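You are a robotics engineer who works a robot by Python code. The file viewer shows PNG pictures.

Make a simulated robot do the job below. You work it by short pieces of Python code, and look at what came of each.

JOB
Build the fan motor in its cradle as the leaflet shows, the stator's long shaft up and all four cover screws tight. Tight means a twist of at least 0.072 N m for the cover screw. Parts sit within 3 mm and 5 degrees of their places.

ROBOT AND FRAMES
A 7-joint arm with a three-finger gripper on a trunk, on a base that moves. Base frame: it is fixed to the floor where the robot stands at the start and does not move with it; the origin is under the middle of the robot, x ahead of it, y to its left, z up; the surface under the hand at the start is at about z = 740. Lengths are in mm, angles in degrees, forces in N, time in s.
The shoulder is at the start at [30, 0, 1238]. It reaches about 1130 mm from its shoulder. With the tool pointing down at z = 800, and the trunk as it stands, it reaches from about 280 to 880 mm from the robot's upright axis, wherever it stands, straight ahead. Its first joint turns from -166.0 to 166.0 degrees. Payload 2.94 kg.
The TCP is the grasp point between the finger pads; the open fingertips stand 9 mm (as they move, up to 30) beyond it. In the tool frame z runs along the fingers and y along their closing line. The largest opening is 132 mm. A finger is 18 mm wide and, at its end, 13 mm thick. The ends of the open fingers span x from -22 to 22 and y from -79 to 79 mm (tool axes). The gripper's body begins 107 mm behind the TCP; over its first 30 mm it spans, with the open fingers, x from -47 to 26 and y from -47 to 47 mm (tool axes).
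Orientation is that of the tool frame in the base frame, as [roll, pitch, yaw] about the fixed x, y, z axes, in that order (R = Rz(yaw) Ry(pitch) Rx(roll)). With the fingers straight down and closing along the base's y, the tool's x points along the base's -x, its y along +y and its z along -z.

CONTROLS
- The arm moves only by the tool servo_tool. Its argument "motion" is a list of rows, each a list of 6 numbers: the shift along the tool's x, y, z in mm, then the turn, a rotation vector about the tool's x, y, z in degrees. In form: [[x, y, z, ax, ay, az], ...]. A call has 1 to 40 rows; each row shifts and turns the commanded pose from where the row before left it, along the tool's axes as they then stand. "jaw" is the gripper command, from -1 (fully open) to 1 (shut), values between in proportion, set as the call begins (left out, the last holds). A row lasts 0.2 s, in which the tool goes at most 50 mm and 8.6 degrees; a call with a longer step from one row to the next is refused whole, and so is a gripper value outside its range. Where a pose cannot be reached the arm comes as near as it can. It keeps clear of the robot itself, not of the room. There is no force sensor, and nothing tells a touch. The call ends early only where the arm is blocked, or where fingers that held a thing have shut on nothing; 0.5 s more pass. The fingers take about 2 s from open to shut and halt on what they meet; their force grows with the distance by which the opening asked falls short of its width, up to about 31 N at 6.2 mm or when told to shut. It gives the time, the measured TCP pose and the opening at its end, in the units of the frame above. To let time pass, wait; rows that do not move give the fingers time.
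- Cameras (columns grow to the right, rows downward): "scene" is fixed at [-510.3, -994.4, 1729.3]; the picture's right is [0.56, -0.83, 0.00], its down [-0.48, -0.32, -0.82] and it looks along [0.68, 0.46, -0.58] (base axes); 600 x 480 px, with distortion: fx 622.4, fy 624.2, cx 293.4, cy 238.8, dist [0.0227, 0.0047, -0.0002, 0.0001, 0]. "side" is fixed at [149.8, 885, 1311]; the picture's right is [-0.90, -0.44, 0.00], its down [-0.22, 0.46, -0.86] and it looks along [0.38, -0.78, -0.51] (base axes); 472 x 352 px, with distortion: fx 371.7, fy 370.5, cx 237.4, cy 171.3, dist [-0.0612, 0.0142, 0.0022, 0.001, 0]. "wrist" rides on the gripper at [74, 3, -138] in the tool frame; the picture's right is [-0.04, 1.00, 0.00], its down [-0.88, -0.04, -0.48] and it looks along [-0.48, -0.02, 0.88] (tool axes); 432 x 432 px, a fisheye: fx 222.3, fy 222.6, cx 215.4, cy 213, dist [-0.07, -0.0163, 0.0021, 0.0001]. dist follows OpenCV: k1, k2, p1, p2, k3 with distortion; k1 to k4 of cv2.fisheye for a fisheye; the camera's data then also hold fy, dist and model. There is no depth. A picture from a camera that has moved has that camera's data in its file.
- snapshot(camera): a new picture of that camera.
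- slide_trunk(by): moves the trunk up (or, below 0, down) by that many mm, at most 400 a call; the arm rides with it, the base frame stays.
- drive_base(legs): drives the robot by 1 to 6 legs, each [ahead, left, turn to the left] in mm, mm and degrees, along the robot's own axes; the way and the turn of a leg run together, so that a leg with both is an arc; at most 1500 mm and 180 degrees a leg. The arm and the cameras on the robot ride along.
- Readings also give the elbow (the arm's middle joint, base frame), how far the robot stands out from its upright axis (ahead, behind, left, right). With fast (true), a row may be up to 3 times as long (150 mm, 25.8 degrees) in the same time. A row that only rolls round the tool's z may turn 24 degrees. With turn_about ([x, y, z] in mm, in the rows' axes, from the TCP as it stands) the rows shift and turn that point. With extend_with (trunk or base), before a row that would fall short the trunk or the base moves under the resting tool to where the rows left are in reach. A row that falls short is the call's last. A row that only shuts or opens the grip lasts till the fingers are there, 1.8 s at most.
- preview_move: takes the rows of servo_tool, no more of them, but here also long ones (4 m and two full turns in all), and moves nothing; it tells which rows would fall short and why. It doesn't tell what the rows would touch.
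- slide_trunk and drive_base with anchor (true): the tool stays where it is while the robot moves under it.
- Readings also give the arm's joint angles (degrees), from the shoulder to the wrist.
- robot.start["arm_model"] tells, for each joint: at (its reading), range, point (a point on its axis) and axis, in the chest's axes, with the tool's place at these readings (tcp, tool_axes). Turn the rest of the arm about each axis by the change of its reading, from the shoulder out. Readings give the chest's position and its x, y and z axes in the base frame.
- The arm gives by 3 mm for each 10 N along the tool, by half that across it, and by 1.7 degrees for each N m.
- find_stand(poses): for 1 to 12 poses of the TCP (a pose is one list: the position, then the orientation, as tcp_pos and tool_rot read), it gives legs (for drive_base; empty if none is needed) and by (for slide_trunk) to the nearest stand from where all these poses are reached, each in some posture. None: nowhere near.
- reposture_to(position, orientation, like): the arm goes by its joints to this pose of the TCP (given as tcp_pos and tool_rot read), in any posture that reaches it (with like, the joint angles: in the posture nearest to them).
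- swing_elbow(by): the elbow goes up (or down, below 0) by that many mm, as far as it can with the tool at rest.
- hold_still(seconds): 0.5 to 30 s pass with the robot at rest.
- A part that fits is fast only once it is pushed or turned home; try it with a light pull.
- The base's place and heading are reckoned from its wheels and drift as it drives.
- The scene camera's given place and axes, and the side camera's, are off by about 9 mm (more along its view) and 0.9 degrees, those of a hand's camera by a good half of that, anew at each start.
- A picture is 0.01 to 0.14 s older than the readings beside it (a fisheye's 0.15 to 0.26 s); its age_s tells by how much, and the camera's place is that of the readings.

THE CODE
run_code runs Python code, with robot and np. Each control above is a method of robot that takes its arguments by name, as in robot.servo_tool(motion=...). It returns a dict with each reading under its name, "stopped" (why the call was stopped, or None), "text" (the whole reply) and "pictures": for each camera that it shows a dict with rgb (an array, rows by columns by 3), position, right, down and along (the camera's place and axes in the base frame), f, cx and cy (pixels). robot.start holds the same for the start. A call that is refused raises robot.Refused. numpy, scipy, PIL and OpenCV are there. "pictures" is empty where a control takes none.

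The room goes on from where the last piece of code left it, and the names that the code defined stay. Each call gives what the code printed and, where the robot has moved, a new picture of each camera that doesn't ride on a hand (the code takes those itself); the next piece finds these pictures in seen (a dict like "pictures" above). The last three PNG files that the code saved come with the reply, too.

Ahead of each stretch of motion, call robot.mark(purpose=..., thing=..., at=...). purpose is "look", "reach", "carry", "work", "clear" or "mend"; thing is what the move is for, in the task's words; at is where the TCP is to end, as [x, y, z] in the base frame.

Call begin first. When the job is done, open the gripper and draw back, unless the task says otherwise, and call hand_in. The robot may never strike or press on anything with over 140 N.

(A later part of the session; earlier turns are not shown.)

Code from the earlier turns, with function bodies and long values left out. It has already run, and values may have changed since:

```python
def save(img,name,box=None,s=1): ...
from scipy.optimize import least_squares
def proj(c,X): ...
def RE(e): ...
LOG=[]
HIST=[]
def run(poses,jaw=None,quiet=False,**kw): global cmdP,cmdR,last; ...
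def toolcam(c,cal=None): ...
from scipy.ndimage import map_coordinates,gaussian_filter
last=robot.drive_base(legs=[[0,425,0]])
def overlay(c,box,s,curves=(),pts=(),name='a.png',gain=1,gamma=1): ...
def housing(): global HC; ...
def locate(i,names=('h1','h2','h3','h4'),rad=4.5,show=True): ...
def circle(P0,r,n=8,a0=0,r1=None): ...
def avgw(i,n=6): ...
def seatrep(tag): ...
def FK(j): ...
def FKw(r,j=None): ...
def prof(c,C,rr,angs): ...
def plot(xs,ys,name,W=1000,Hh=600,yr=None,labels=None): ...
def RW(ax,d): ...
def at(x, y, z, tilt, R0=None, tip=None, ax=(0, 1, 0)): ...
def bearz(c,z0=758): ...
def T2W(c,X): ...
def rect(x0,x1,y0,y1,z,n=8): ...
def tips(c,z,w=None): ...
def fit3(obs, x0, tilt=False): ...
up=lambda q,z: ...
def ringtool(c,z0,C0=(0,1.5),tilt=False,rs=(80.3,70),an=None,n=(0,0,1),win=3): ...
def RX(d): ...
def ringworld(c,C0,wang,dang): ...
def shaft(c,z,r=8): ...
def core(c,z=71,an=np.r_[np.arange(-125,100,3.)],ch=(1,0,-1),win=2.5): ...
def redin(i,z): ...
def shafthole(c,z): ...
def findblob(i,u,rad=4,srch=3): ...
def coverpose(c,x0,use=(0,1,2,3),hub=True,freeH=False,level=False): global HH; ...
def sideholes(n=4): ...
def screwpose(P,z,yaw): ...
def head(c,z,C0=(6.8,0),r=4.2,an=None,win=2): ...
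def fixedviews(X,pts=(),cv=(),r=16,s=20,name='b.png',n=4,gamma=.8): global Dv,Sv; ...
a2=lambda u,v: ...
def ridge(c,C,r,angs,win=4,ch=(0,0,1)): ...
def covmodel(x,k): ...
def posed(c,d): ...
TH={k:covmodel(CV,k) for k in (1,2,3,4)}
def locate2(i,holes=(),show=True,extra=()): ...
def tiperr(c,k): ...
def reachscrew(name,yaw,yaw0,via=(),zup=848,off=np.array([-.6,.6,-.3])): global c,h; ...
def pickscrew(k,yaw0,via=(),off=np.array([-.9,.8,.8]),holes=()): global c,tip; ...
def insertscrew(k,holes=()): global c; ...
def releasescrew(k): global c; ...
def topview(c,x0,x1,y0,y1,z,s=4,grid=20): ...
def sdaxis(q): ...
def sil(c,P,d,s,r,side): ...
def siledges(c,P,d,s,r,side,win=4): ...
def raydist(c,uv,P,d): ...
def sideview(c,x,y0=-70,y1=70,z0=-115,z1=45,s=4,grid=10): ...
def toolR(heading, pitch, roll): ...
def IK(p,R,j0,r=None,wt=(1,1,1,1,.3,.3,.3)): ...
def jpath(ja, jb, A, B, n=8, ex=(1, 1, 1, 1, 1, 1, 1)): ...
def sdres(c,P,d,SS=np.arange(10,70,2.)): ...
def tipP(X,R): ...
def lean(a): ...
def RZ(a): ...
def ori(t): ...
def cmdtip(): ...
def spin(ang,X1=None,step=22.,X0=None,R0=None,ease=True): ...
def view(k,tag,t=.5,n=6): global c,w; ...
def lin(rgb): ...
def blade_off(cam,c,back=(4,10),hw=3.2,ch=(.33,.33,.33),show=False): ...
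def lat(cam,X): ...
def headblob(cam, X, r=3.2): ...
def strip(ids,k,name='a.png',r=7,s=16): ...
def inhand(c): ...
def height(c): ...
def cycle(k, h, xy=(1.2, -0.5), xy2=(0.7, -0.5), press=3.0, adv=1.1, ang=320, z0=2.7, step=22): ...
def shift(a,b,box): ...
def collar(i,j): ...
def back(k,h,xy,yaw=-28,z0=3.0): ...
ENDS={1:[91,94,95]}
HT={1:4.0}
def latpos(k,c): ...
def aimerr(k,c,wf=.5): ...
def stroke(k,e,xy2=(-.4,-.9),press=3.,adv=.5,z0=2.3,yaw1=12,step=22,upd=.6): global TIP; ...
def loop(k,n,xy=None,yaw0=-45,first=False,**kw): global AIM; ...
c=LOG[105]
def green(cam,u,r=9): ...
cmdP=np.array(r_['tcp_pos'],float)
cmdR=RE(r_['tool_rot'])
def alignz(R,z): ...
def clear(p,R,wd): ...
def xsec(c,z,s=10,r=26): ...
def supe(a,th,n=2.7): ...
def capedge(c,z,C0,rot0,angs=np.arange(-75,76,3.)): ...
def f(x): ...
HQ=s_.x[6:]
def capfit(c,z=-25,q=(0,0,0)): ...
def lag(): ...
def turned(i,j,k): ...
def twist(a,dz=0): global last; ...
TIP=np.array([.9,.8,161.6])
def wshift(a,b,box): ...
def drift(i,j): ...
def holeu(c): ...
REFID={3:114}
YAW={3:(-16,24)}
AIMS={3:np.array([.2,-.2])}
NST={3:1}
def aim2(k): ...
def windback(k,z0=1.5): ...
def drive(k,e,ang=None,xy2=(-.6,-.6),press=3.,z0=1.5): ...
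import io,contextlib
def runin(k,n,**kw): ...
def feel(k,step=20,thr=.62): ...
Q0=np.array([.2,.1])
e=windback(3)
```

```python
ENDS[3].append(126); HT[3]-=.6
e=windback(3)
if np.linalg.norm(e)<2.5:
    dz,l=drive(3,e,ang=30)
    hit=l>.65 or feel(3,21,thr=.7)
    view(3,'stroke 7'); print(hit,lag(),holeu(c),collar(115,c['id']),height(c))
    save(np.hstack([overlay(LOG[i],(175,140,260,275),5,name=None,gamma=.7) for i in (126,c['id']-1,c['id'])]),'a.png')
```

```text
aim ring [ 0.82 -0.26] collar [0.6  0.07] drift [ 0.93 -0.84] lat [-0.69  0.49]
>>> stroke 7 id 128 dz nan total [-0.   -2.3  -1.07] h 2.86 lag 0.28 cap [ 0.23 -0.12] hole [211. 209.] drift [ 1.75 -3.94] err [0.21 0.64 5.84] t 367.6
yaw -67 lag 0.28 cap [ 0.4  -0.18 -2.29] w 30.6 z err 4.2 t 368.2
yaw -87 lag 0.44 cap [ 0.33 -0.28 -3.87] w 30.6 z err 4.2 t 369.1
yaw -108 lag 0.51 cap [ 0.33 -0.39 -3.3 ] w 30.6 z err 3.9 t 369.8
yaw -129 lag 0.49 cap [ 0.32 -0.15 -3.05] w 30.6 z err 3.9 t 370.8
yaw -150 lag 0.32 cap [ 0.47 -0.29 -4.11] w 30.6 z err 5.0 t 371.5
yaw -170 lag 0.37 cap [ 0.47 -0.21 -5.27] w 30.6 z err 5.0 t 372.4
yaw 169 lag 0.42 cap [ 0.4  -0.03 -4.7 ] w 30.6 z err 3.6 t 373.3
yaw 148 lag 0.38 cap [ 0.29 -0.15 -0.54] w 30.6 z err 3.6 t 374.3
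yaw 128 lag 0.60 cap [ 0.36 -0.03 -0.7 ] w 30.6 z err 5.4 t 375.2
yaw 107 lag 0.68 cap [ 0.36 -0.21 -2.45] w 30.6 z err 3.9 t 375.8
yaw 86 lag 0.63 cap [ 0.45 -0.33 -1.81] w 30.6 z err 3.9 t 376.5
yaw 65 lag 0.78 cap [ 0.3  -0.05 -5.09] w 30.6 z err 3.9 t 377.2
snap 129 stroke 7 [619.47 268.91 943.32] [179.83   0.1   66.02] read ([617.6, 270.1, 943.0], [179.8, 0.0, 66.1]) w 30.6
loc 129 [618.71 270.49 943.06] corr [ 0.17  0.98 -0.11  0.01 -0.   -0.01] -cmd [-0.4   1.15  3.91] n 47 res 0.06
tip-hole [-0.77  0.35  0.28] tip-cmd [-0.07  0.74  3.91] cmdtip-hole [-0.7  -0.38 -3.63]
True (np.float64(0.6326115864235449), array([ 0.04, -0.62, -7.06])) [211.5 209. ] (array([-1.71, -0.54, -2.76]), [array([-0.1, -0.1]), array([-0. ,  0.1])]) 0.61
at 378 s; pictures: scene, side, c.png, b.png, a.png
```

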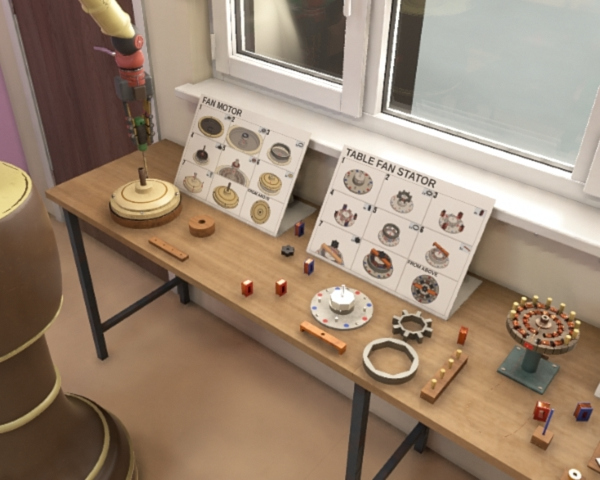

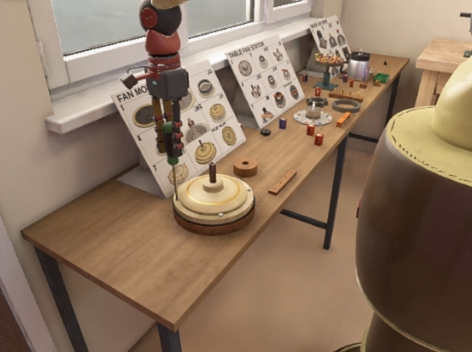

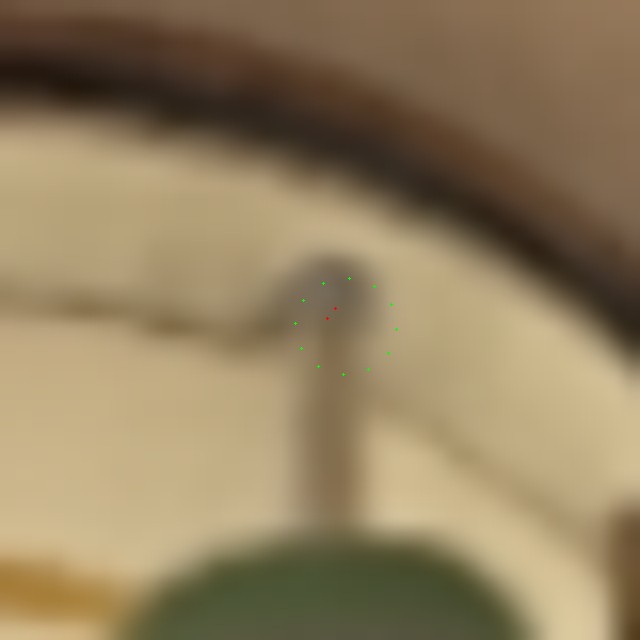

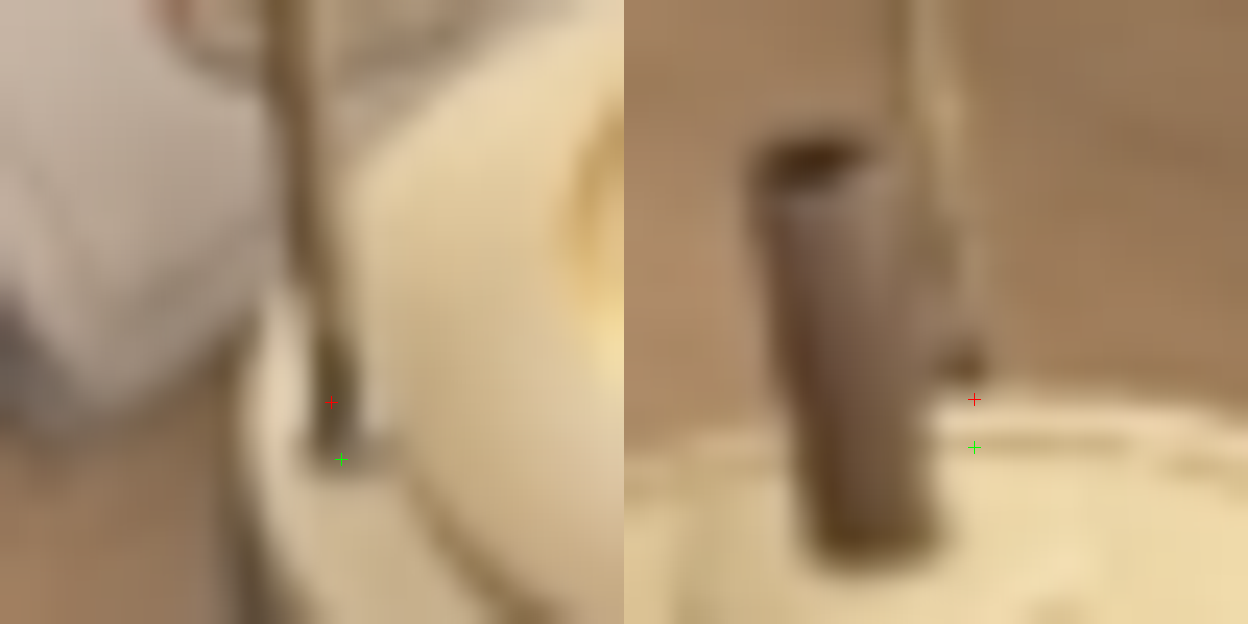

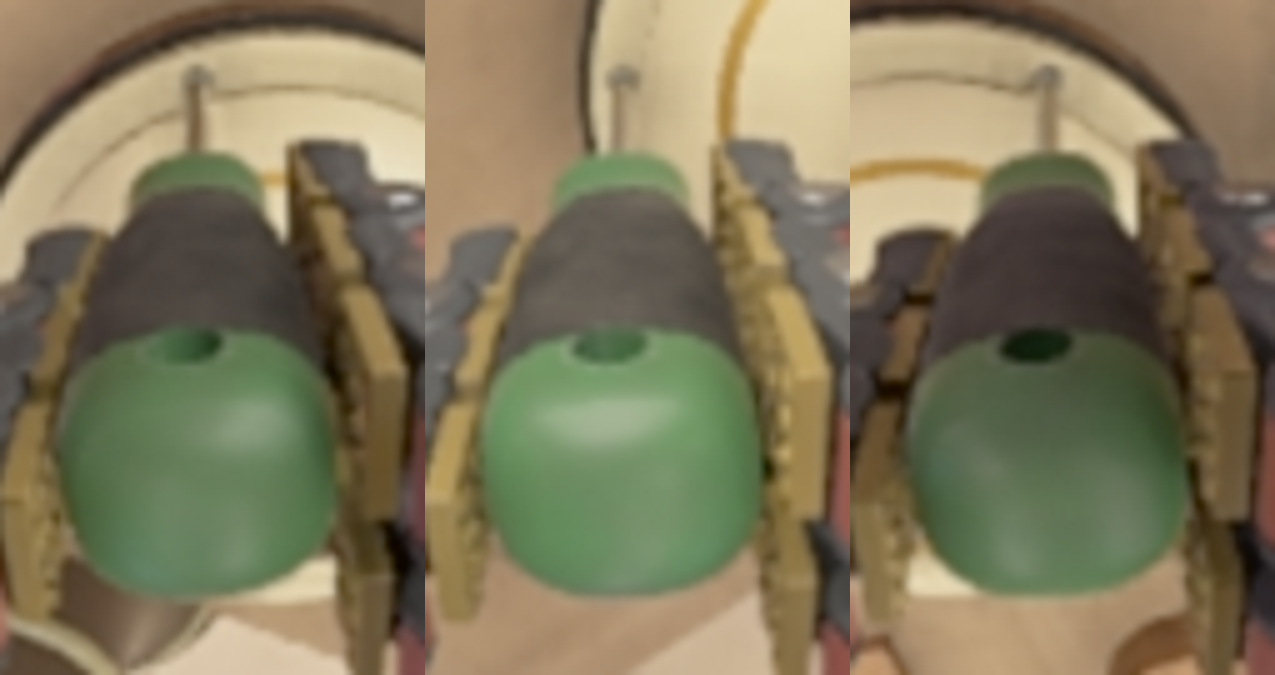

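```python
Q0=np.array([.3,-.1])
hit=feel(3,14,thr=1.0)
view(3,'stroke 7b'); print(hit,lag(),holeu(c),collar(115,c['id']),height(c))
save(np.hstack([overlay(LOG[i],(175,140,260,275),5,name=None,gamma=.7) for i in (126,c['id']-1,c['id'])]),'a.png')
print([(i,LOG[i]['tag'],round(((LOG[i]['rot0']*LOG[i]['cmdR'].inv()).as_rotvec(degrees=True)[2]+(RE(LOG[i]['read'][1])*LOG[i]['cmdR'].inv()).as_rotvec(degrees=True)[2])/2,2).item()) for i in range(113,len(LOG))])
```

```text
yaw 52 lag 0.63 cap [ 0.09 -0.04 -3.32] w 30.6 z err 3.9 t 378.4
yaw 38 lag 0.31 cap [ 0.14  0.05 -2.81] w 30.6 z err 4.5 t 379.8
yaw 24 lag 0.50 cap [-0.04  0.11 -2.83] w 30.6 z err 5.1 t 380.6
snap 130 stroke 7b [618.16 269.68 941.62] [179.93   0.1   24.25] read ([618.1, 270.1, 944.2], [180.0, 0.1, 24.2]) w 30.6
loc 130 [617.96 270.19 942.87] corr [-0.17  0.3  -0.04  0.01  0.   -0.  ] -cmd [-1.1   0.    3.85] n 4 res 0.09
tip-hole [-1.97 -0.65  0.1 ] tip-cmd [-1.27 -0.27  3.85] cmdtip-hole [-0.7  -0.38 -3.75]
False (np.float64(0.22750203358249554), array([-0.19,  0.21, -0.76])) [213.5 209. ] (array([-2.18, -0.78, -3.37]), [array([-0., -0.]), array([-0.,  0.])]) nan
[(113, 'over 3', -0.31), (114, 'engaged', -0.29), (115, 'stroke', -0.16), (116, 'back', -0.13), (117, 'stroke', 0.06), (118, 'back', -0.1), (119, 'stroke', 0.08), (120, 'back', -0.12), (121, 'stroke', 0.02), (122, 'back', 0.05), (123, 'stroke', 0.18), (124, 'back', 0.11), (125, 'stroke', 0.24), (126, 'stroke 6', 0.34), (127, 'back', 0.19), (128, 'stroke', 0.28), (129, 'stroke 7', 0.63), (130, 'stroke 7b', 0.23)]
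at 381 s; pictures: scene, side, c.png, b.png, a.png
```

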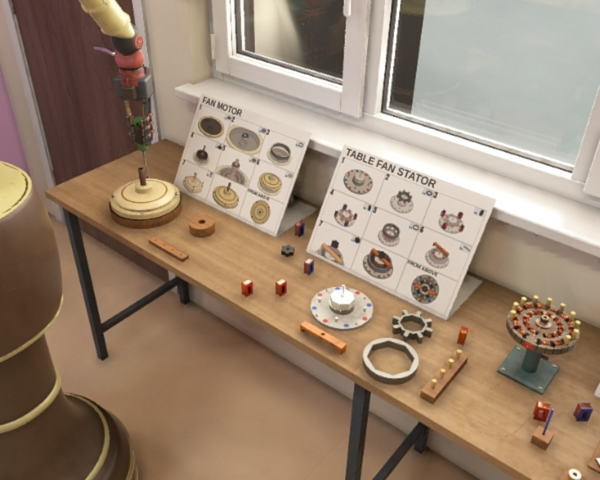

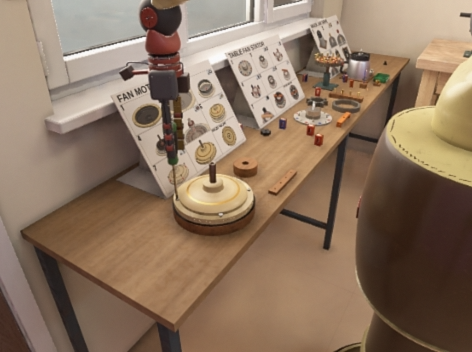

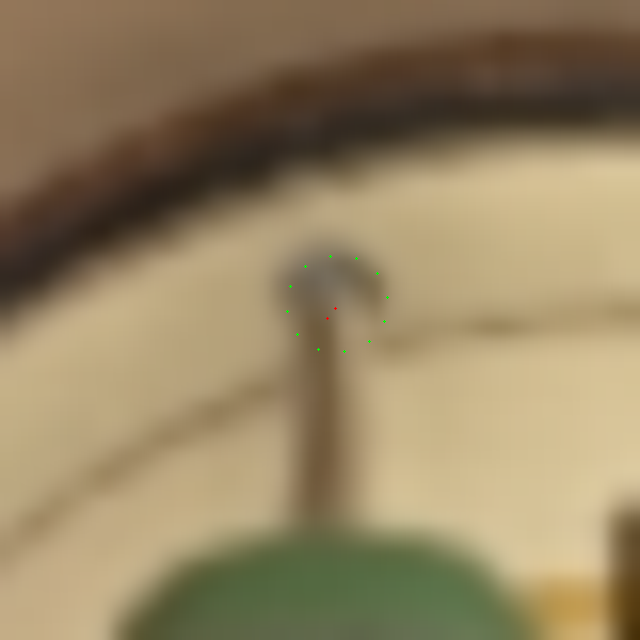

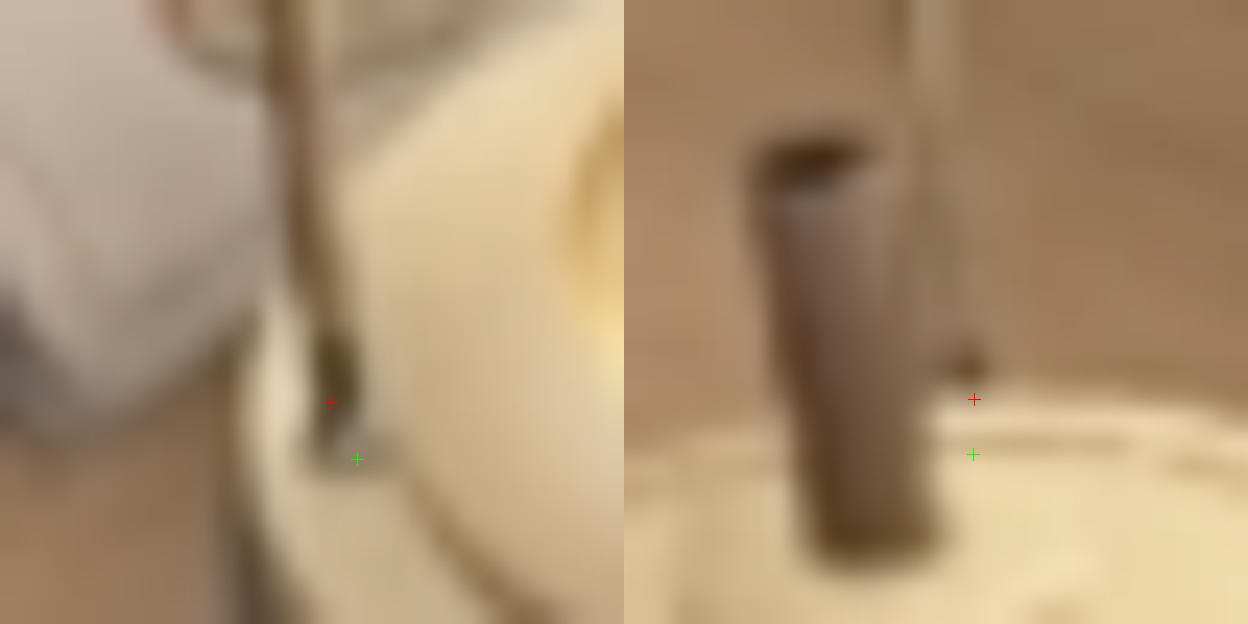

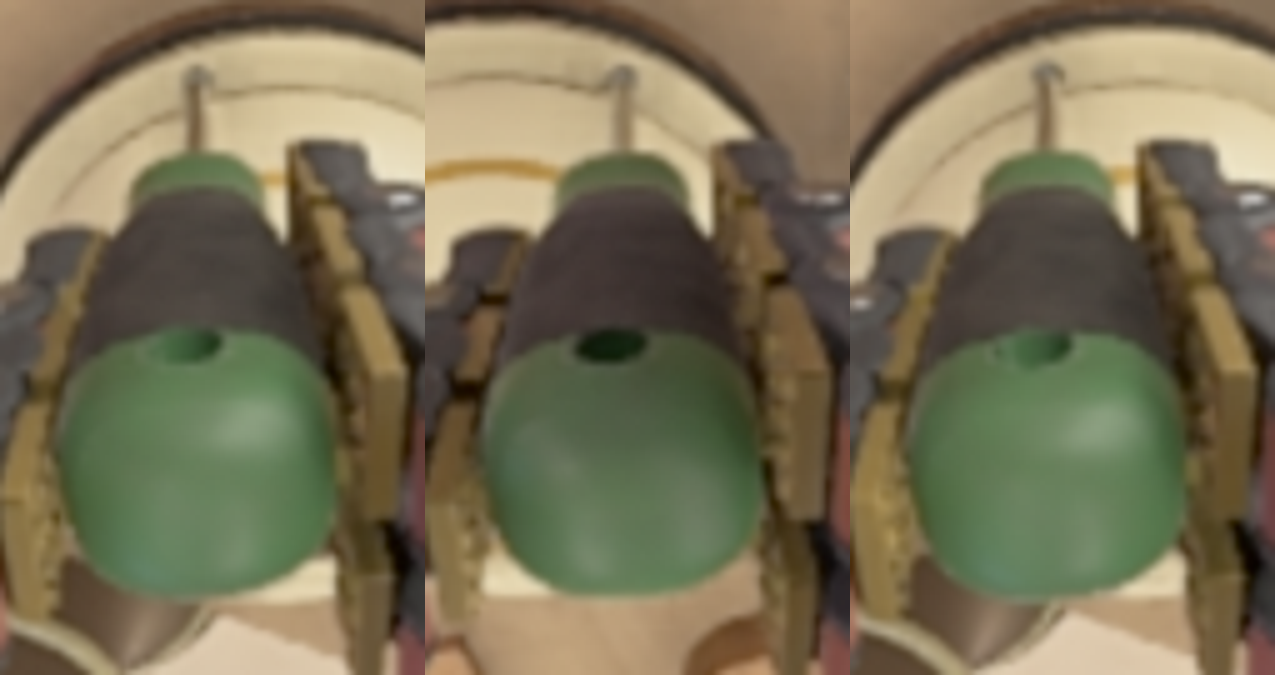

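```python
ENDS[3].append(130); HT[3]-=.4
e=windback(3)
if np.linalg.norm(e)<2.5:
    dz,l=drive(3,e,ang=40,xy2=(.3,-.3))
    hit=l>.85 or feel(3,16,thr=.9)
    view(3,'stroke 8'); print(hit,lag(),holeu(c),collar(115,c['id']),height(c))
    save(np.hstack([overlay(LOG[i],(175,140,260,275),5,name=None,gamma=.7) for i in (c['id']-2,c['id']-1,c['id'])]),'a.png')
```

```text
aim ring [ 1.43 -1.78] collar [ 1.37 -1.51] drift [ 3.14 -0.56] lat [-0.55 -0.98]
>>> stroke 8 id 132 dz nan total [-0.63 -2.07 -2.93] h 1.65 lag 0.61 cap [-0.03 -0.18] hole [210.5 209.6] drift [ 2.88 -4.64] err [-1.56  0.56  5.05] t 387.6
yaw -72 lag 0.87 cap [ 0.14 -0.26 -4.25] w 30.6 z err 4.4 t 388.7
yaw -87 lag 1.01 cap [ 0.47 -0.07 -7.07] w 30.6 z err 4.1 t 389.4
snap 133 stroke 8 [618.91 271.59 943.51] [-179.95   -0.23  -86.41] read ([619.2, 272.6, 943.2], [-180.0, -0.2, -86.5]) w 30.6
loc 133 [619.39 272.77 944.22] corr [ 0.33  0.67  0.87  0.01 -0.   -0.  ] -cmd [-1.97  1.38  5.1 ] n 104 res 0.05
tip-hole [-2.07  1.    1.45] tip-cmd [-1.77  0.76  5.1 ] cmdtip-hole [-0.3   0.25 -3.65]
True (np.float64(0.6573900391417598), array([ 0.53,  0.24, -4.92])) [210. 209.] (array([-0.36, -1.86, -4.23]), [array([-0.1, -0.1]), array([-0. ,  0.1])]) 1.57
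at 390 s; pictures: scene, side, c.png, b.png, a.png
```

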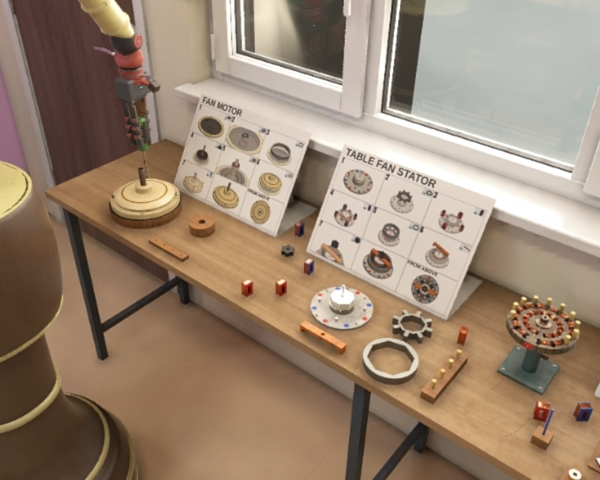

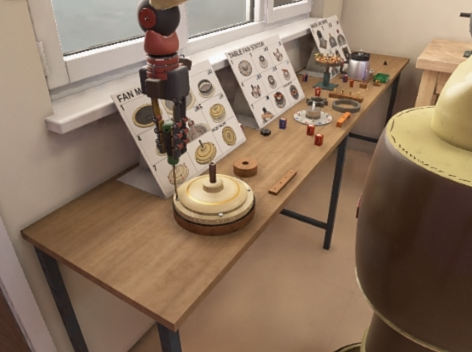

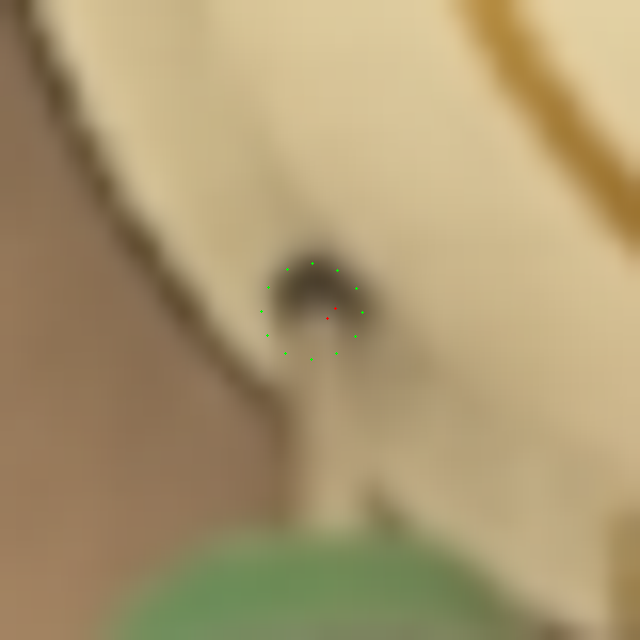

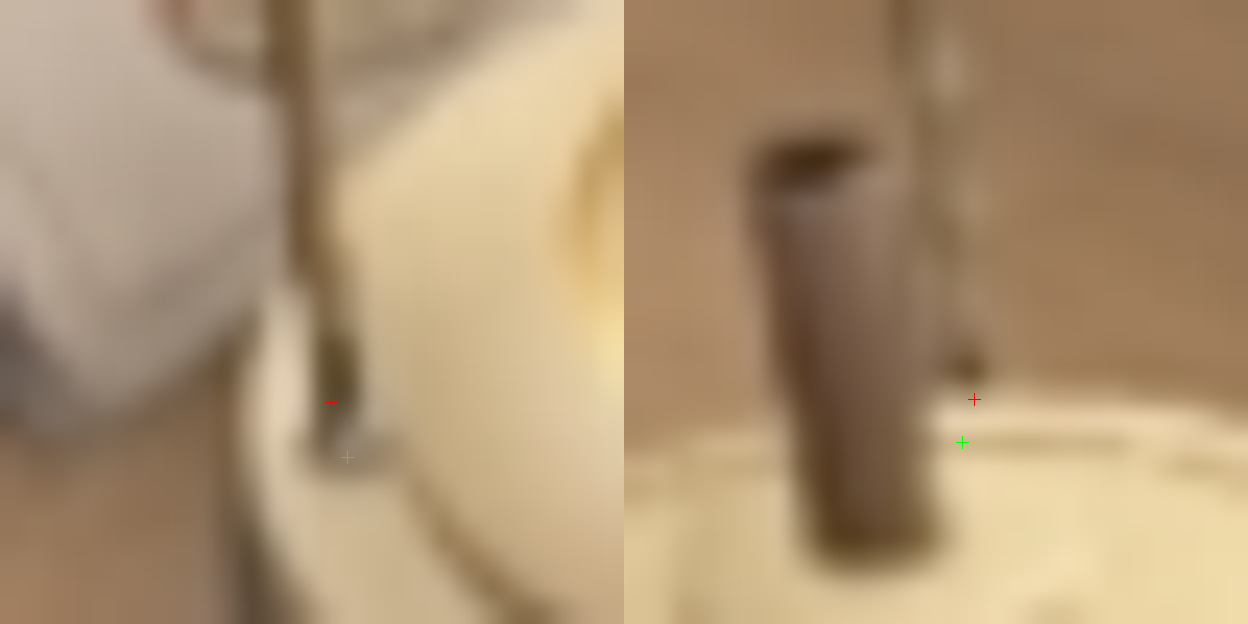

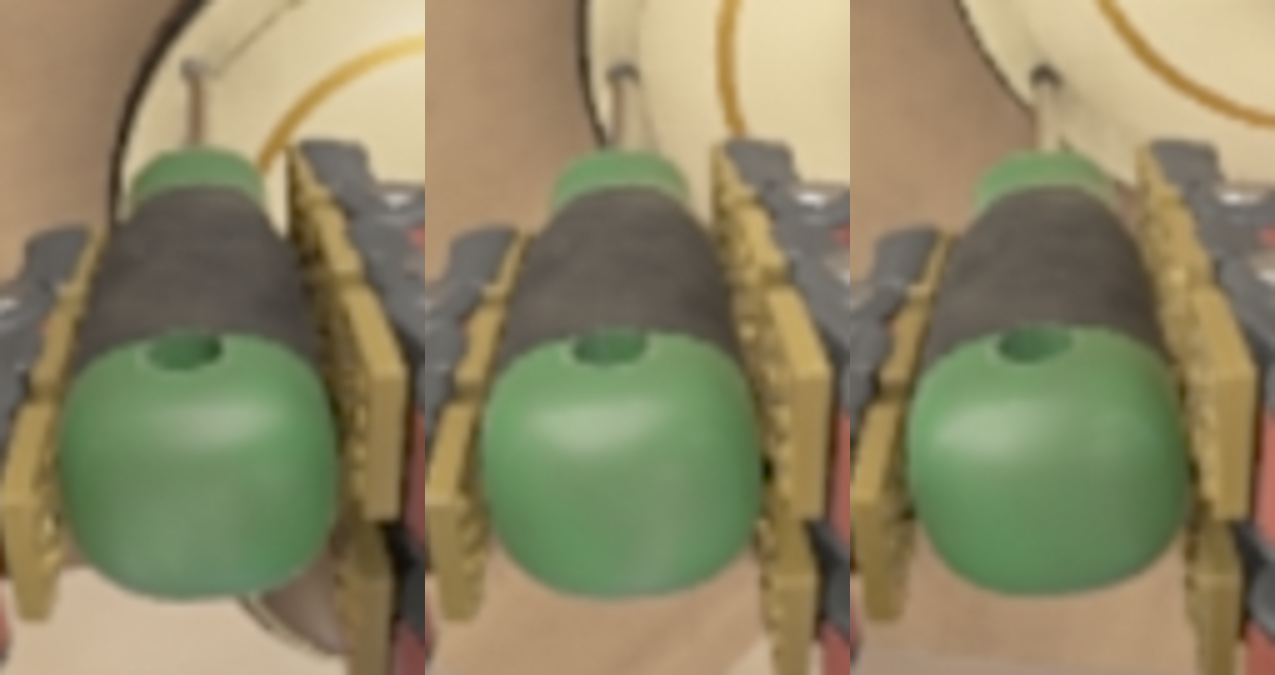

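```python
for n_ in range(3):
    l,q=twist(8)
    if l>1.15 or q[1]>.6: break
view(3,'screw 3 check'); print(lag(),holeu(c),height(c))
save(np.hstack([overlay(LOG[i],(175,140,260,275),5,name=None,gamma=.7) for i in (c['id']-2,c['id']-1,c['id'])]),'a.png')
```

```text
yaw -95 lag 0.54 cap [ 0.53  0.2  -6.13] w 31.0 z err 4.7 t 391.0
yaw -103 lag 0.58 cap [ -0.79   0.67 -14.12] w 31.6 z err 4.6 t 391.6
snap 134 screw 3 check [619.34 272.02 942.17] [ 179.94    0.13 -102.86] read ([620.0, 270.5, 943.7], [-179.9, 0.1, -102.8]) w 31.6
loc 134 [619.65 271.71 944.46] corr [-0.02  0.45  1.52  0.01  0.01 -0.  ] -cmd [-1.94  0.56  5.33] n 104 res 0.04
tip-hole [-2.34  1.23  1.68] tip-cmd [-2.04  0.98  5.33] cmdtip-hole [-0.3   0.25 -3.65]
(np.float64(0.27926831129235774), array([ -0.85,   0.68, -12.66])) [206.5 212. ] 1.78
at 392 s; pictures: scene, side, c.png, b.png, a.png
```

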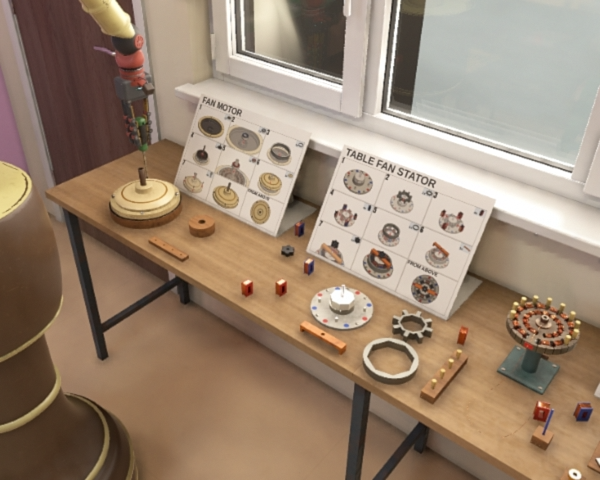

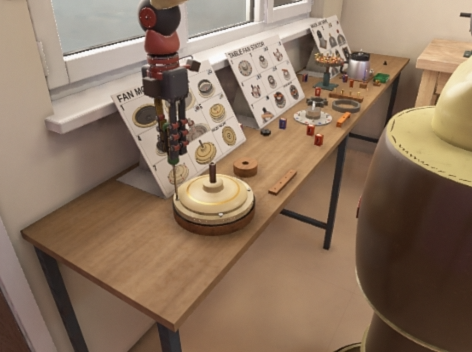

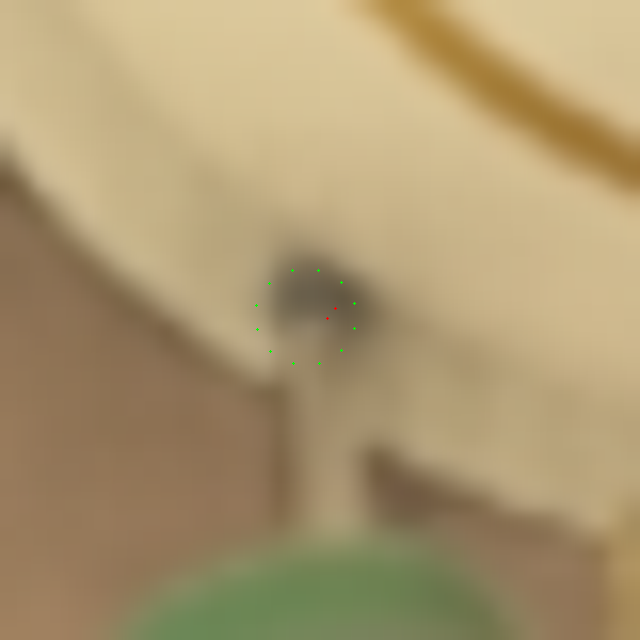

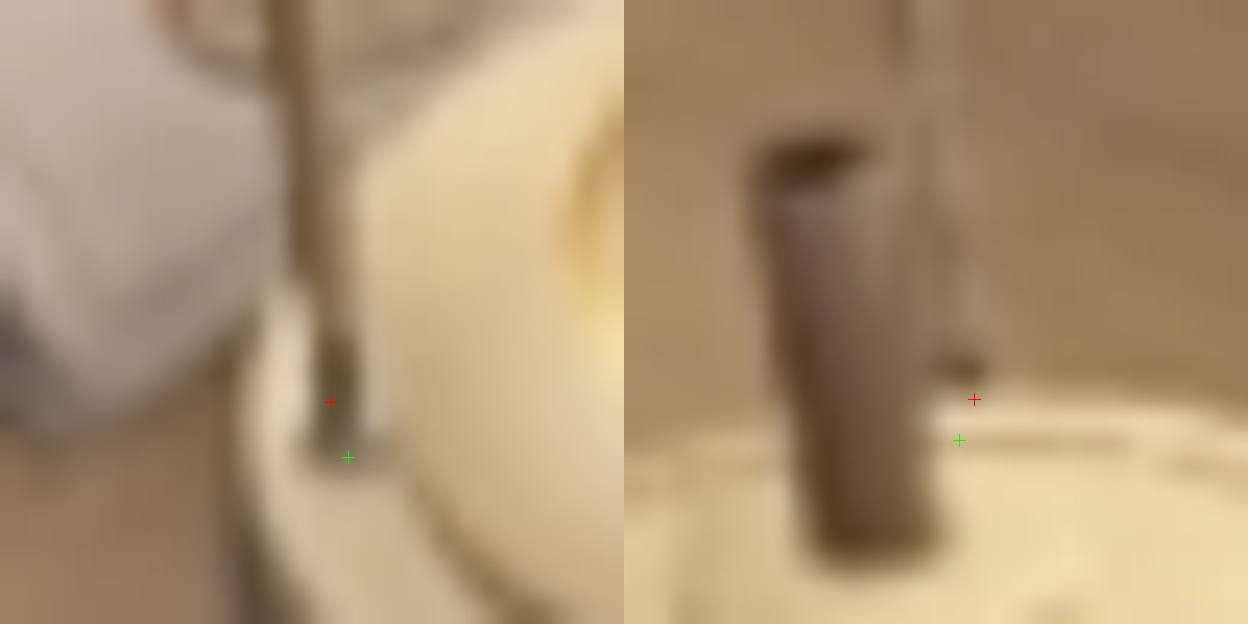

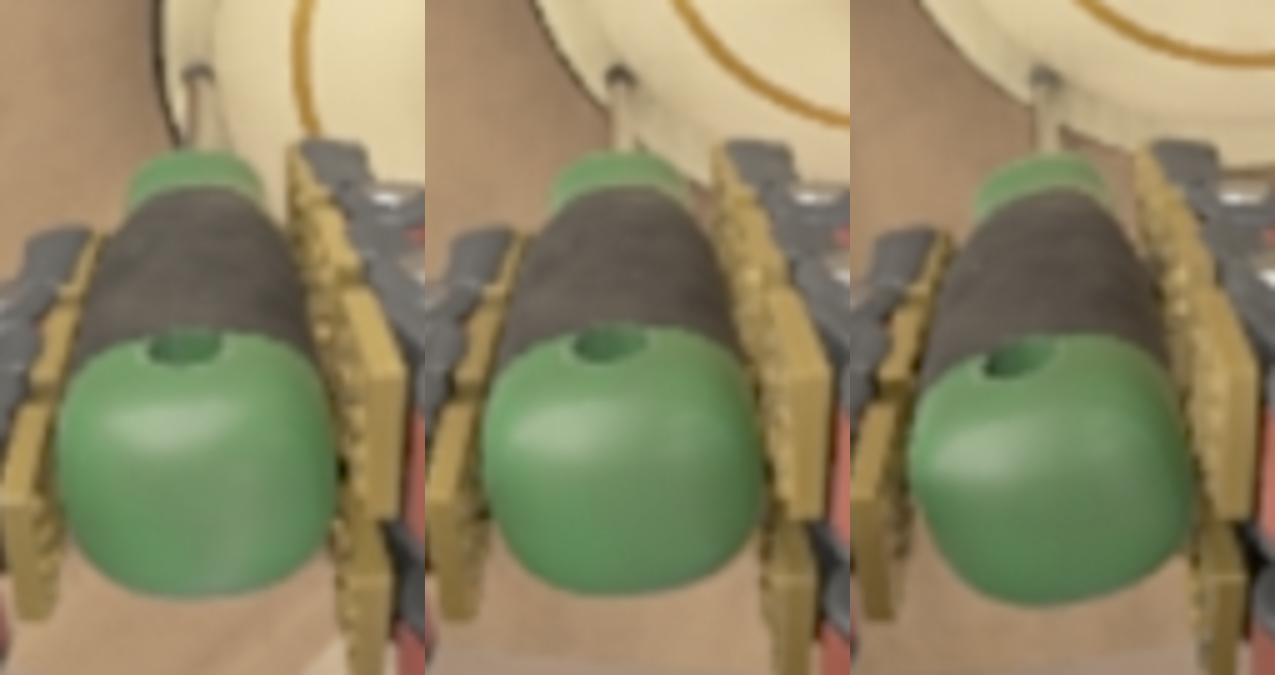

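```python
def j7lag(hh):
    p,R,r=hh; e=(RE(r['tool_rot'])*R.inv()).as_rotvec(degrees=True); j=r['joint angles']; rad=np.array([np.cos(np.radians(-j[0])),np.sin(np.radians(-j[0])),0])
    return e,e[2]+e@rad/np.tan(np.radians(j[5])),j
for hh in HIST[-26:]:
    e,l,j=j7lag(hh); yw=hh[1].as_euler('xyz',degrees=True)[2]; print('%5.0f'%yw,e,'%.2f'%l,j,'j7 short %.2f'%((179.2-yw-j[0]-j[6]+180)%360-180),hh[2]['gripper_width'])
for i in (109,111,112,129,130,131,132,133,134): print(i,(LOG[i]['rot0']*LOG[i]['cmdR'].inv()).as_rotvec(degrees=True),(RE(LOG[i]['read'][1])*LOG[i]['cmdR'].inv()).as_rotvec(degrees=True),LOG[i]['j'],'j7 short %.2f'%((179.2-LOG[i]['cmdR'].as_euler('xyz',degrees=True)[2]-LOG[i]['j'][0]-LOG[i]['j'][6]+180)%360-180))
for j_ in (115,126,130,132,133,134): print(j_,turned(113,j_,2),turned(113,j_,1))
```

```text
64 [0.13 0.05 0.4 ] 0.59 [-5.1, 25.1, 33.3, 85.5, 0.4, 35.8, 119.9] j7 short 0.40 30.6
   44 [ 0.07 -0.07  0.5 ] 0.59 [-5.2, 25.0, 33.4, 85.5, 0.2, 35.7, 140.0] j7 short 0.40 30.6
   24 [0.18 0.08 0.1 ] 0.36 [-5.1, 25.1, 33.4, 85.4, 0.5, 35.9, 160.2] j7 short 0.10 30.6
  -16 [-0.1   0.03  0.3 ] 0.17 [-5.5, 24.9, 32.1, 86.2, -0.1, 36.5, -159.1] j7 short -0.20 30.6
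  -46 [ 0.29  0.14 -0.  ] 0.41 [-5.3, 25.7, 32.4, 85.6, 0.5, 36.1, -129.6] j7 short 0.10 30.6
  -67 [ 0.13 -0.05  0.31] 0.49 [-5.3, 25.6, 32.6, 85.7, 0.3, 35.7, -108.9] j7 short 0.11 30.6
  -87 [ 0.   -0.1   0.53] 0.52 [-5.3, 25.5, 32.7, 85.8, 0.1, 35.5, -88.1] j7 short 0.03 30.6
 -108 [-0.06  0.13  0.54] 0.47 [-5.3, 25.8, 32.6, 85.4, 0.1, 36.0, -67.5] j7 short 0.14 30.6
 -129 [-0.02  0.14  0.46] 0.45 [-5.3, 25.7, 32.6, 85.4, 0.0, 36.1, -46.8] j7 short 0.16 30.6
 -150 [-0.19  0.12  0.37] 0.13 [-5.3, 25.6, 32.7, 85.5, -0.1, 35.9, -25.9] j7 short -0.03 30.6
 -170 [-0.03  0.2   0.39] 0.36 [-5.2, 25.7, 32.7, 85.3, 0.1, 36.2, -5.4] j7 short 0.09 30.6
  169 [-0.1   0.02  0.4 ] 0.27 [-5.2, 25.5, 32.9, 85.5, 0.0, 35.8, 15.4] j7 short -0.00 30.6
  148 [-0.12  0.19  0.41] 0.28 [-5.2, 25.6, 32.8, 85.3, -0.1, 36.1, 36.2] j7 short -0.09 30.6
  128 [-0.   -0.    0.63] 0.63 [-5.1, 25.4, 33.0, 85.6, 0.2, 35.8, 56.4] j7 short 0.33 30.6
  107 [-0.13  0.07  0.74] 0.58 [-5.3, 25.4, 33.0, 85.5, -0.2, 35.9, 77.5] j7 short 0.14 30.6
   86 [-0.   -0.    0.56] 0.56 [-5.2, 25.3, 33.1, 85.6, 0.1, 35.8, 97.9] j7 short 0.36 30.6
   65 [ 0.09 -0.04  0.77] 0.89 [-5.2, 25.1, 33.2, 85.7, 0.2, 35.6, 118.5] j7 short 0.47 30.6
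   52 [-0.08  0.06  0.68] 0.58 [-5.2, 25.1, 33.2, 85.6, 0.2, 35.7, 132.4] j7 short 0.38 30.6
   38 [ 0.14 -0.02  0.29] 0.48 [-5.3, 25.1, 33.2, 85.6, 0.2, 35.8, 146.6] j7 short 0.09 30.6
   24 [-0.04  0.09  0.5 ] 0.45 [-5.3, 25.0, 33.3, 85.7, 0.1, 35.7, 160.3] j7 short 0.20 30.6
  -16 [-0.12 -0.07  0.4 ] 0.23 [-5.5, 24.1, 33.3, 85.6, -0.1, 36.6, -159.3] j7 short 0.00 30.6
  -56 [0.3  0.09 0.4 ] 0.83 [-5.3, 25.0, 33.7, 85.1, 0.7, 35.8, -120.0] j7 short 0.50 30.6
  -72 [ 0.1  -0.28  0.96] 1.05 [-5.4, 24.9, 33.7, 85.2, 0.2, 35.7, -104.4] j7 short 0.56 30.6
  -87 [-0.29 -0.12  1.01] 0.59 [-5.7, 24.9, 33.7, 85.2, -0.4, 35.8, -88.3] j7 short 0.31 30.6
  -95 [-0.   -0.    0.61] 0.61 [-5.4, 25.6, 32.6, 85.7, 0.0, 35.7, -80.5] j7 short 0.21 31.0
 -103 [0.12 0.08 0.61] 0.79 [-5.3, 25.7, 32.6, 85.6, 0.3, 35.9, -72.6] j7 short 0.21 31.6
109 [-0.    0.15  0.08] [0.03 0.09 0.1 ] [7.7, 33.1, -0.2, 129.0, 0.1, 18.0, 100.4] j7 short -0.20
111 [ 0.24 -0.23  0.7 ] [ 0.26 -0.37  0.7 ] [7.8, 32.8, 0.2, 129.1, 1.0, 17.5, 108.8] j7 short 1.30
112 [ 0.29 -0.27  1.18] [ 0.17 -0.11  1.2 ] [7.8, 32.7, 0.4, 129.0, 1.2, 17.5, 114.2] j7 short 1.90
129 [-0.16 -0.12  0.59] [-0.08 -0.18  0.67] [-5.3, 25.1, 33.2, 85.7, 0.0, 35.6, 118.9] j7 short 0.17
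130 [-0.11  0.06  0.26] [-0.04  0.09  0.2 ] [-5.3, 25.0, 33.3, 85.7, 0.1, 35.7, 160.6] j7 short -0.10
131 [-0.26  0.03  0.25] [-0.12 -0.07  0.3 ] [-5.5, 24.1, 33.3, 85.7, -0.1, 36.5, -159.1] j7 short -0.20
132 [0.36 0.02 0.51] [0.44 0.06 0.7 ] [-5.3, 25.0, 33.7, 85.1, 0.7, 35.8, -120.3] j7 short 0.80
133 [-0.23 -0.06  0.7 ] [-0.2  -0.01  0.61] [-5.6, 24.9, 33.8, 85.2, -0.3, 35.7, -88.1] j7 short 0.01
134 [0.14 0.03 0.25] [ 0.08 -0.12  0.31] [-5.4, 25.5, 32.7, 85.8, 0.2, 35.6, -72.4] j7 short 0.11
115 [-0.    0.05] [-0.   -0.02]
126 [-0.    0.23] [-0.03  0.02]
130 [0.05 0.31] [ 0.07 -0.05]
132 [0.07 0.2 ] [0.03 0.18]
133 [ 0.05 -1.76] [0.07 0.04]
134 [ 0.02 -1.03] [0.05 0.07]
at 392 s; pictures: none, as the robot has not moved
```

```python
def j7s(r=None):
    j=(last if r is None else r)['joint angles']; return (179.2-cmdR.as_euler('xyz',degrees=True)[2]-j[0]-j[6]+180)%360-180
def twist(a,dz=0,dxy=(0,0),hold=2):
    n=int(np.ceil(abs(a)/23)); X=cmdtip(); R_=cmdR; ps=[tipP(X+np.r_[dxy,dz]*(i+1)/n,R_*RZ(a*(i+1)/n)) for i in range(n)]
    run(ps+[ps[-1]]*hold,quiet=True,fast=True); l,q=lag(); print('yaw %.0f lag %.2f j7 %.2f'%(cmdR.as_euler('xyz',degrees=True)[2],l,j7s()),'cap',q,'w',last['gripper_width'],'err',np.array(last['tcp_pos'])-cmdP,'t',last['t']); return j7s(),q
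twist(5,dxy=(1,-.4))
view(3,'screw 3 check'); print(lag(),j7s(),holeu(c),height(c),collar(134,c['id']),collar(133,134))
save(np.hstack([overlay(LOG[i],(165,140,275,275),4.5,name=None,gamma=.7) for i in (c['id']-2,c['id']-1,c['id'])]),'a.png')
```

```text
yaw -108 lag 0.53 j7 0.31 cap [ -1.27   0.96 -15.56] w 31.6 err [-1.95 -0.26  4.17] t 392.8
snap 135 screw 3 check [620.67 271.56 943.  ] [ 179.7    -0.07 -107.92] read ([620.7, 270.4, 943.3], [179.8, 0.0, -107.8]) w 31.6
loc 135 [621.01 271.13 944.07] corr [ 0.32  0.15  0.92  0.   -0.    0.  ] -cmd [-1.64  0.47  4.94] n 104 res 0.06
tip-hole [-1.81  0.4   1.3 ] tip-cmd [-2.51  0.55  4.95] cmdtip-hole [ 0.7  -0.15 -3.65]
(np.float64(0.2527327671530448), array([ -1.32,   0.99, -15.83])) 0.11111111111108585 [204.5 214. ] 1.41 (array([ 0.61, -0.01,  0.38]), [array([0., 0.]), array([ 0., -0.])]) (array([-0.86,  0.26,  0.18]), [array([-0.1, -0.2]), array([-0.1,  0.2])])
at 393 s; pictures: scene, side, c.png, b.png, a.png
```

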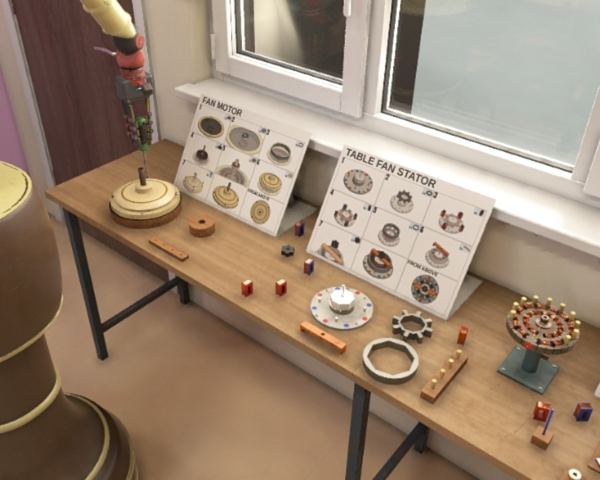

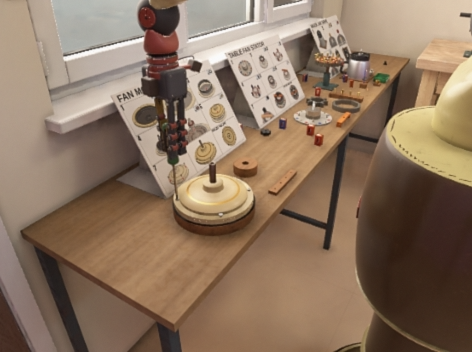

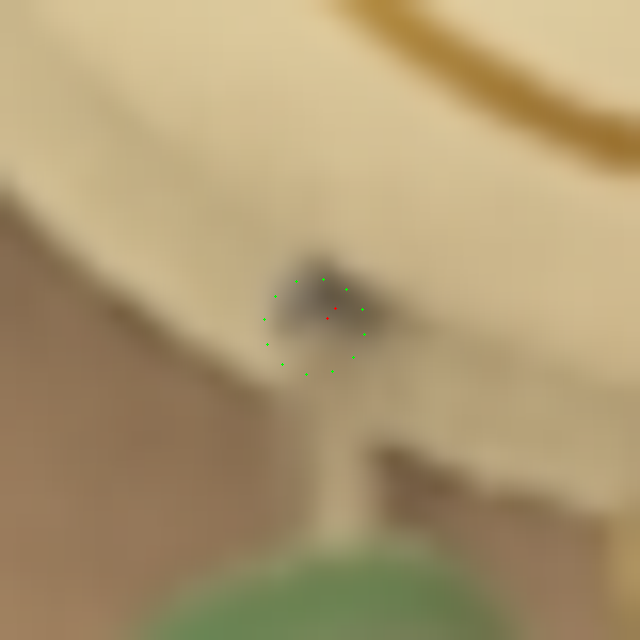

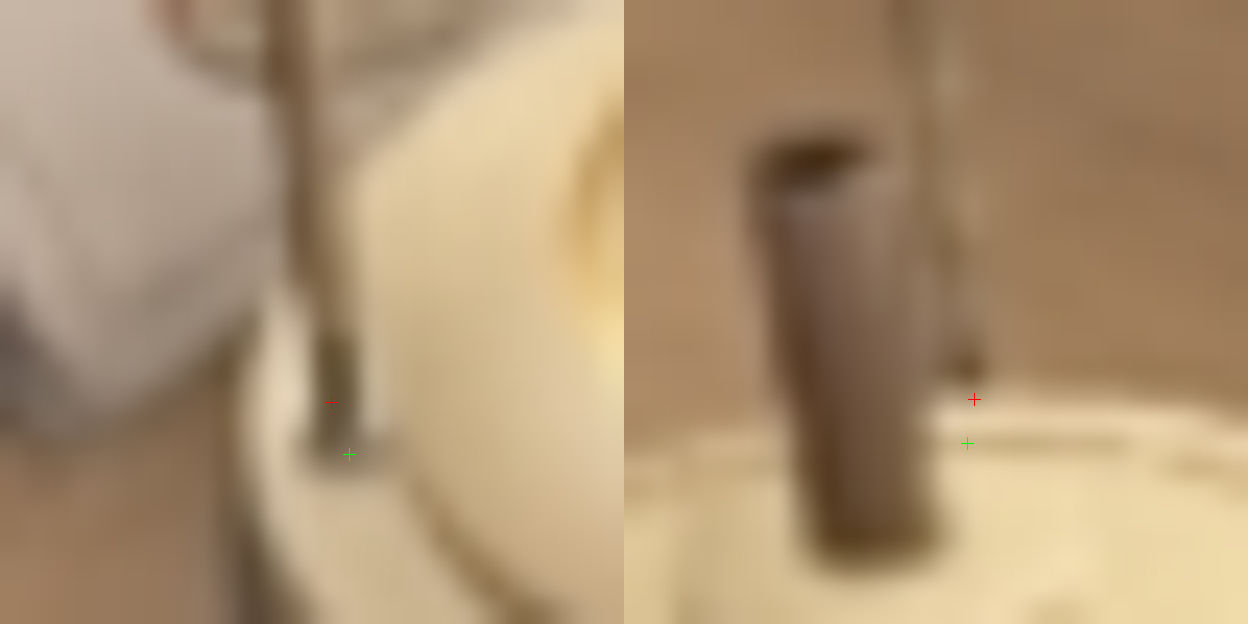

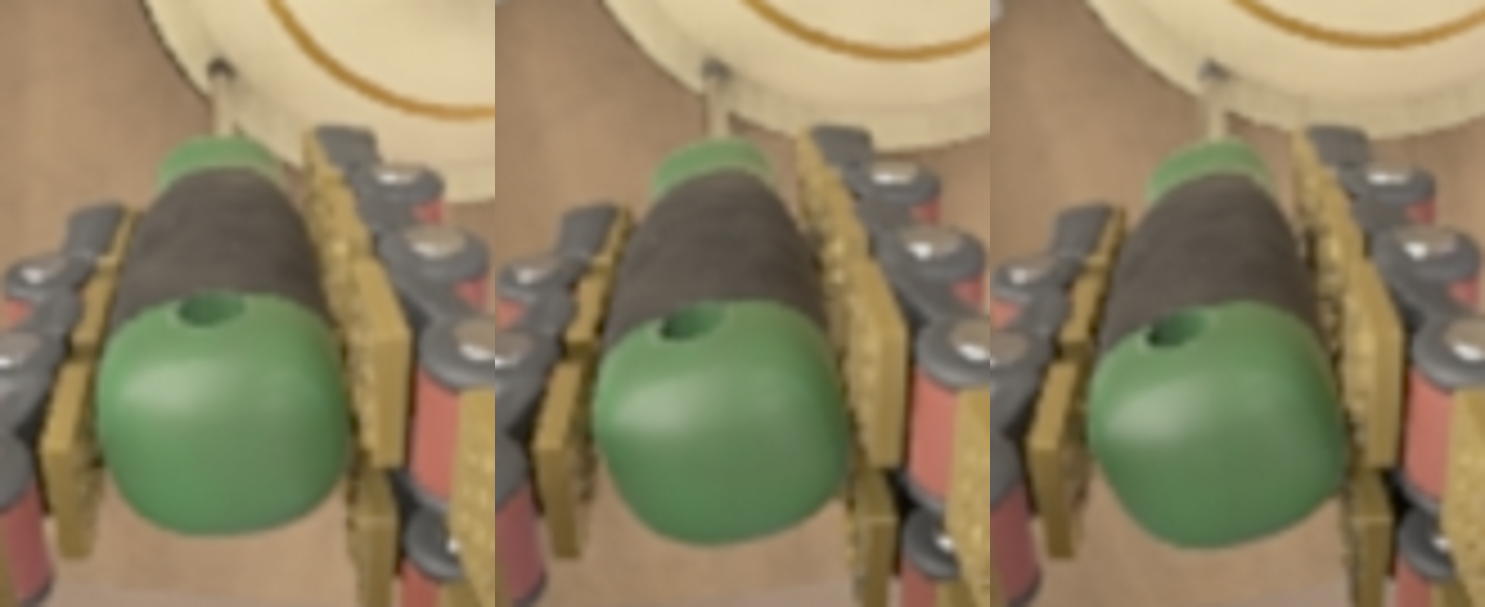

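```python
def outline(c,angs=np.r_[np.arange(105,256,3.)]):
    # lower outline of the green cap, on the plane of its shoulder
    T=toolcam(c); im=np.asarray(c['rgb'],float); g=(im[...,1]-im[...,0])/(im[...,1]+im[...,0]+20); rr=np.linspace(10,22,121)[None,:]; t=np.radians(angs)[:,None]
    X=np.stack([rr*np.cos(t),rr*np.sin(t),-36+0*rr*t],-1); m=proj(T,X); v=map_coordinates(g,[m[...,1],m[...,0]],order=3); k=(-np.gradient(gaussian_filter(v,(0,3)),axis=1)).argmax(1)
    return X[np.arange(len(angs)),k][:,:2]
def caprot(c):
    q=capfit(c,q=(0,0,-6)); E=capedge(c,-25,q[:2],q[2]); F=outline(c)
    def f(x):
        v=E-x[:2]; u=F-x[3:5]
        return np.r_[np.linalg.norm(v,axis=1)-supe(HQ[0],np.degrees(np.arctan2(v[:,1],v[:,0]))-x[2],HQ[1]),np.linalg.norm(u,axis=1)-supe(x[5],np.degrees(np.arctan2(u[:,1],u[:,0]))-x[2],HQ[1]),(x[1]-x[4])*5]
    x=least_squares(f,np.r_[q,q[:2],15.5],loss='soft_l1',f_scale=.15).x; return x[:3]
print([(i,caprot(LOG[i])) for i in (108,109,111,112,113,126,129,130,131,132,133,134,135)])
robot.mark(purpose='clear',thing='cover screw',at=list(cmdP))
twist(-15); view(3,'eased'); print(caprot(c),holeu(c))
save(np.hstack([overlay(LOG[i],(165,140,275,275),4.5,name=None,gamma=.7) for i in (133,135,c['id'])]),'a.png')
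```

```text
[(108, array([-1.41, -0.52, -3.96])), (109, array([-1.61, -0.67, -3.75])), (111, array([-1.08, -0.04, -5.63])), (112, array([ -0.71,   0.78, -12.6 ])), (113, array([ 0.19, -0.11, -0.27])), (126, array([ 0.14,  0.07, -5.44])), (129, array([ 0.18,  0.07, -3.95])), (130, array([-0.09,  0.04, -4.16])), (131, array([-0.35,  0.22, -0.46])), (132, array([ 0.03, -0.01, -3.13])), (133, array([ 0.5 ,  0.03, -6.27])), (134, array([ -0.82,   0.75, -14.22])), (135, array([ -1.32,   0.73, -18.96]))]
yaw -93 lag 0.16 j7 0.01 cap [ -1.51   0.58 -14.74] w 31.6 err [-0.85  0.49  4.57] t 394.6
snap 136 eased [621.44 271.93 941.66] [179.83   0.13 -92.59] read ([621.5, 271.3, 943.7], [179.8, 0.1, -92.5]) w 31.6
loc 136 [620.67 271.96 944.07] corr [-0.8   0.35  1.39  0.01  0.02 -0.01] -cmd [-1.78  1.05  4.95] n 106 res 0.05
tip-hole [-1.61  1.31  1.3 ] tip-cmd [-2.3   1.46  4.95] cmdtip-hole [ 0.7  -0.15 -3.65]
[ -1.34   0.68 -16.66] [205.5 213.4]
at 395 s; pictures: scene, side, c.png, b.png, a.png
```

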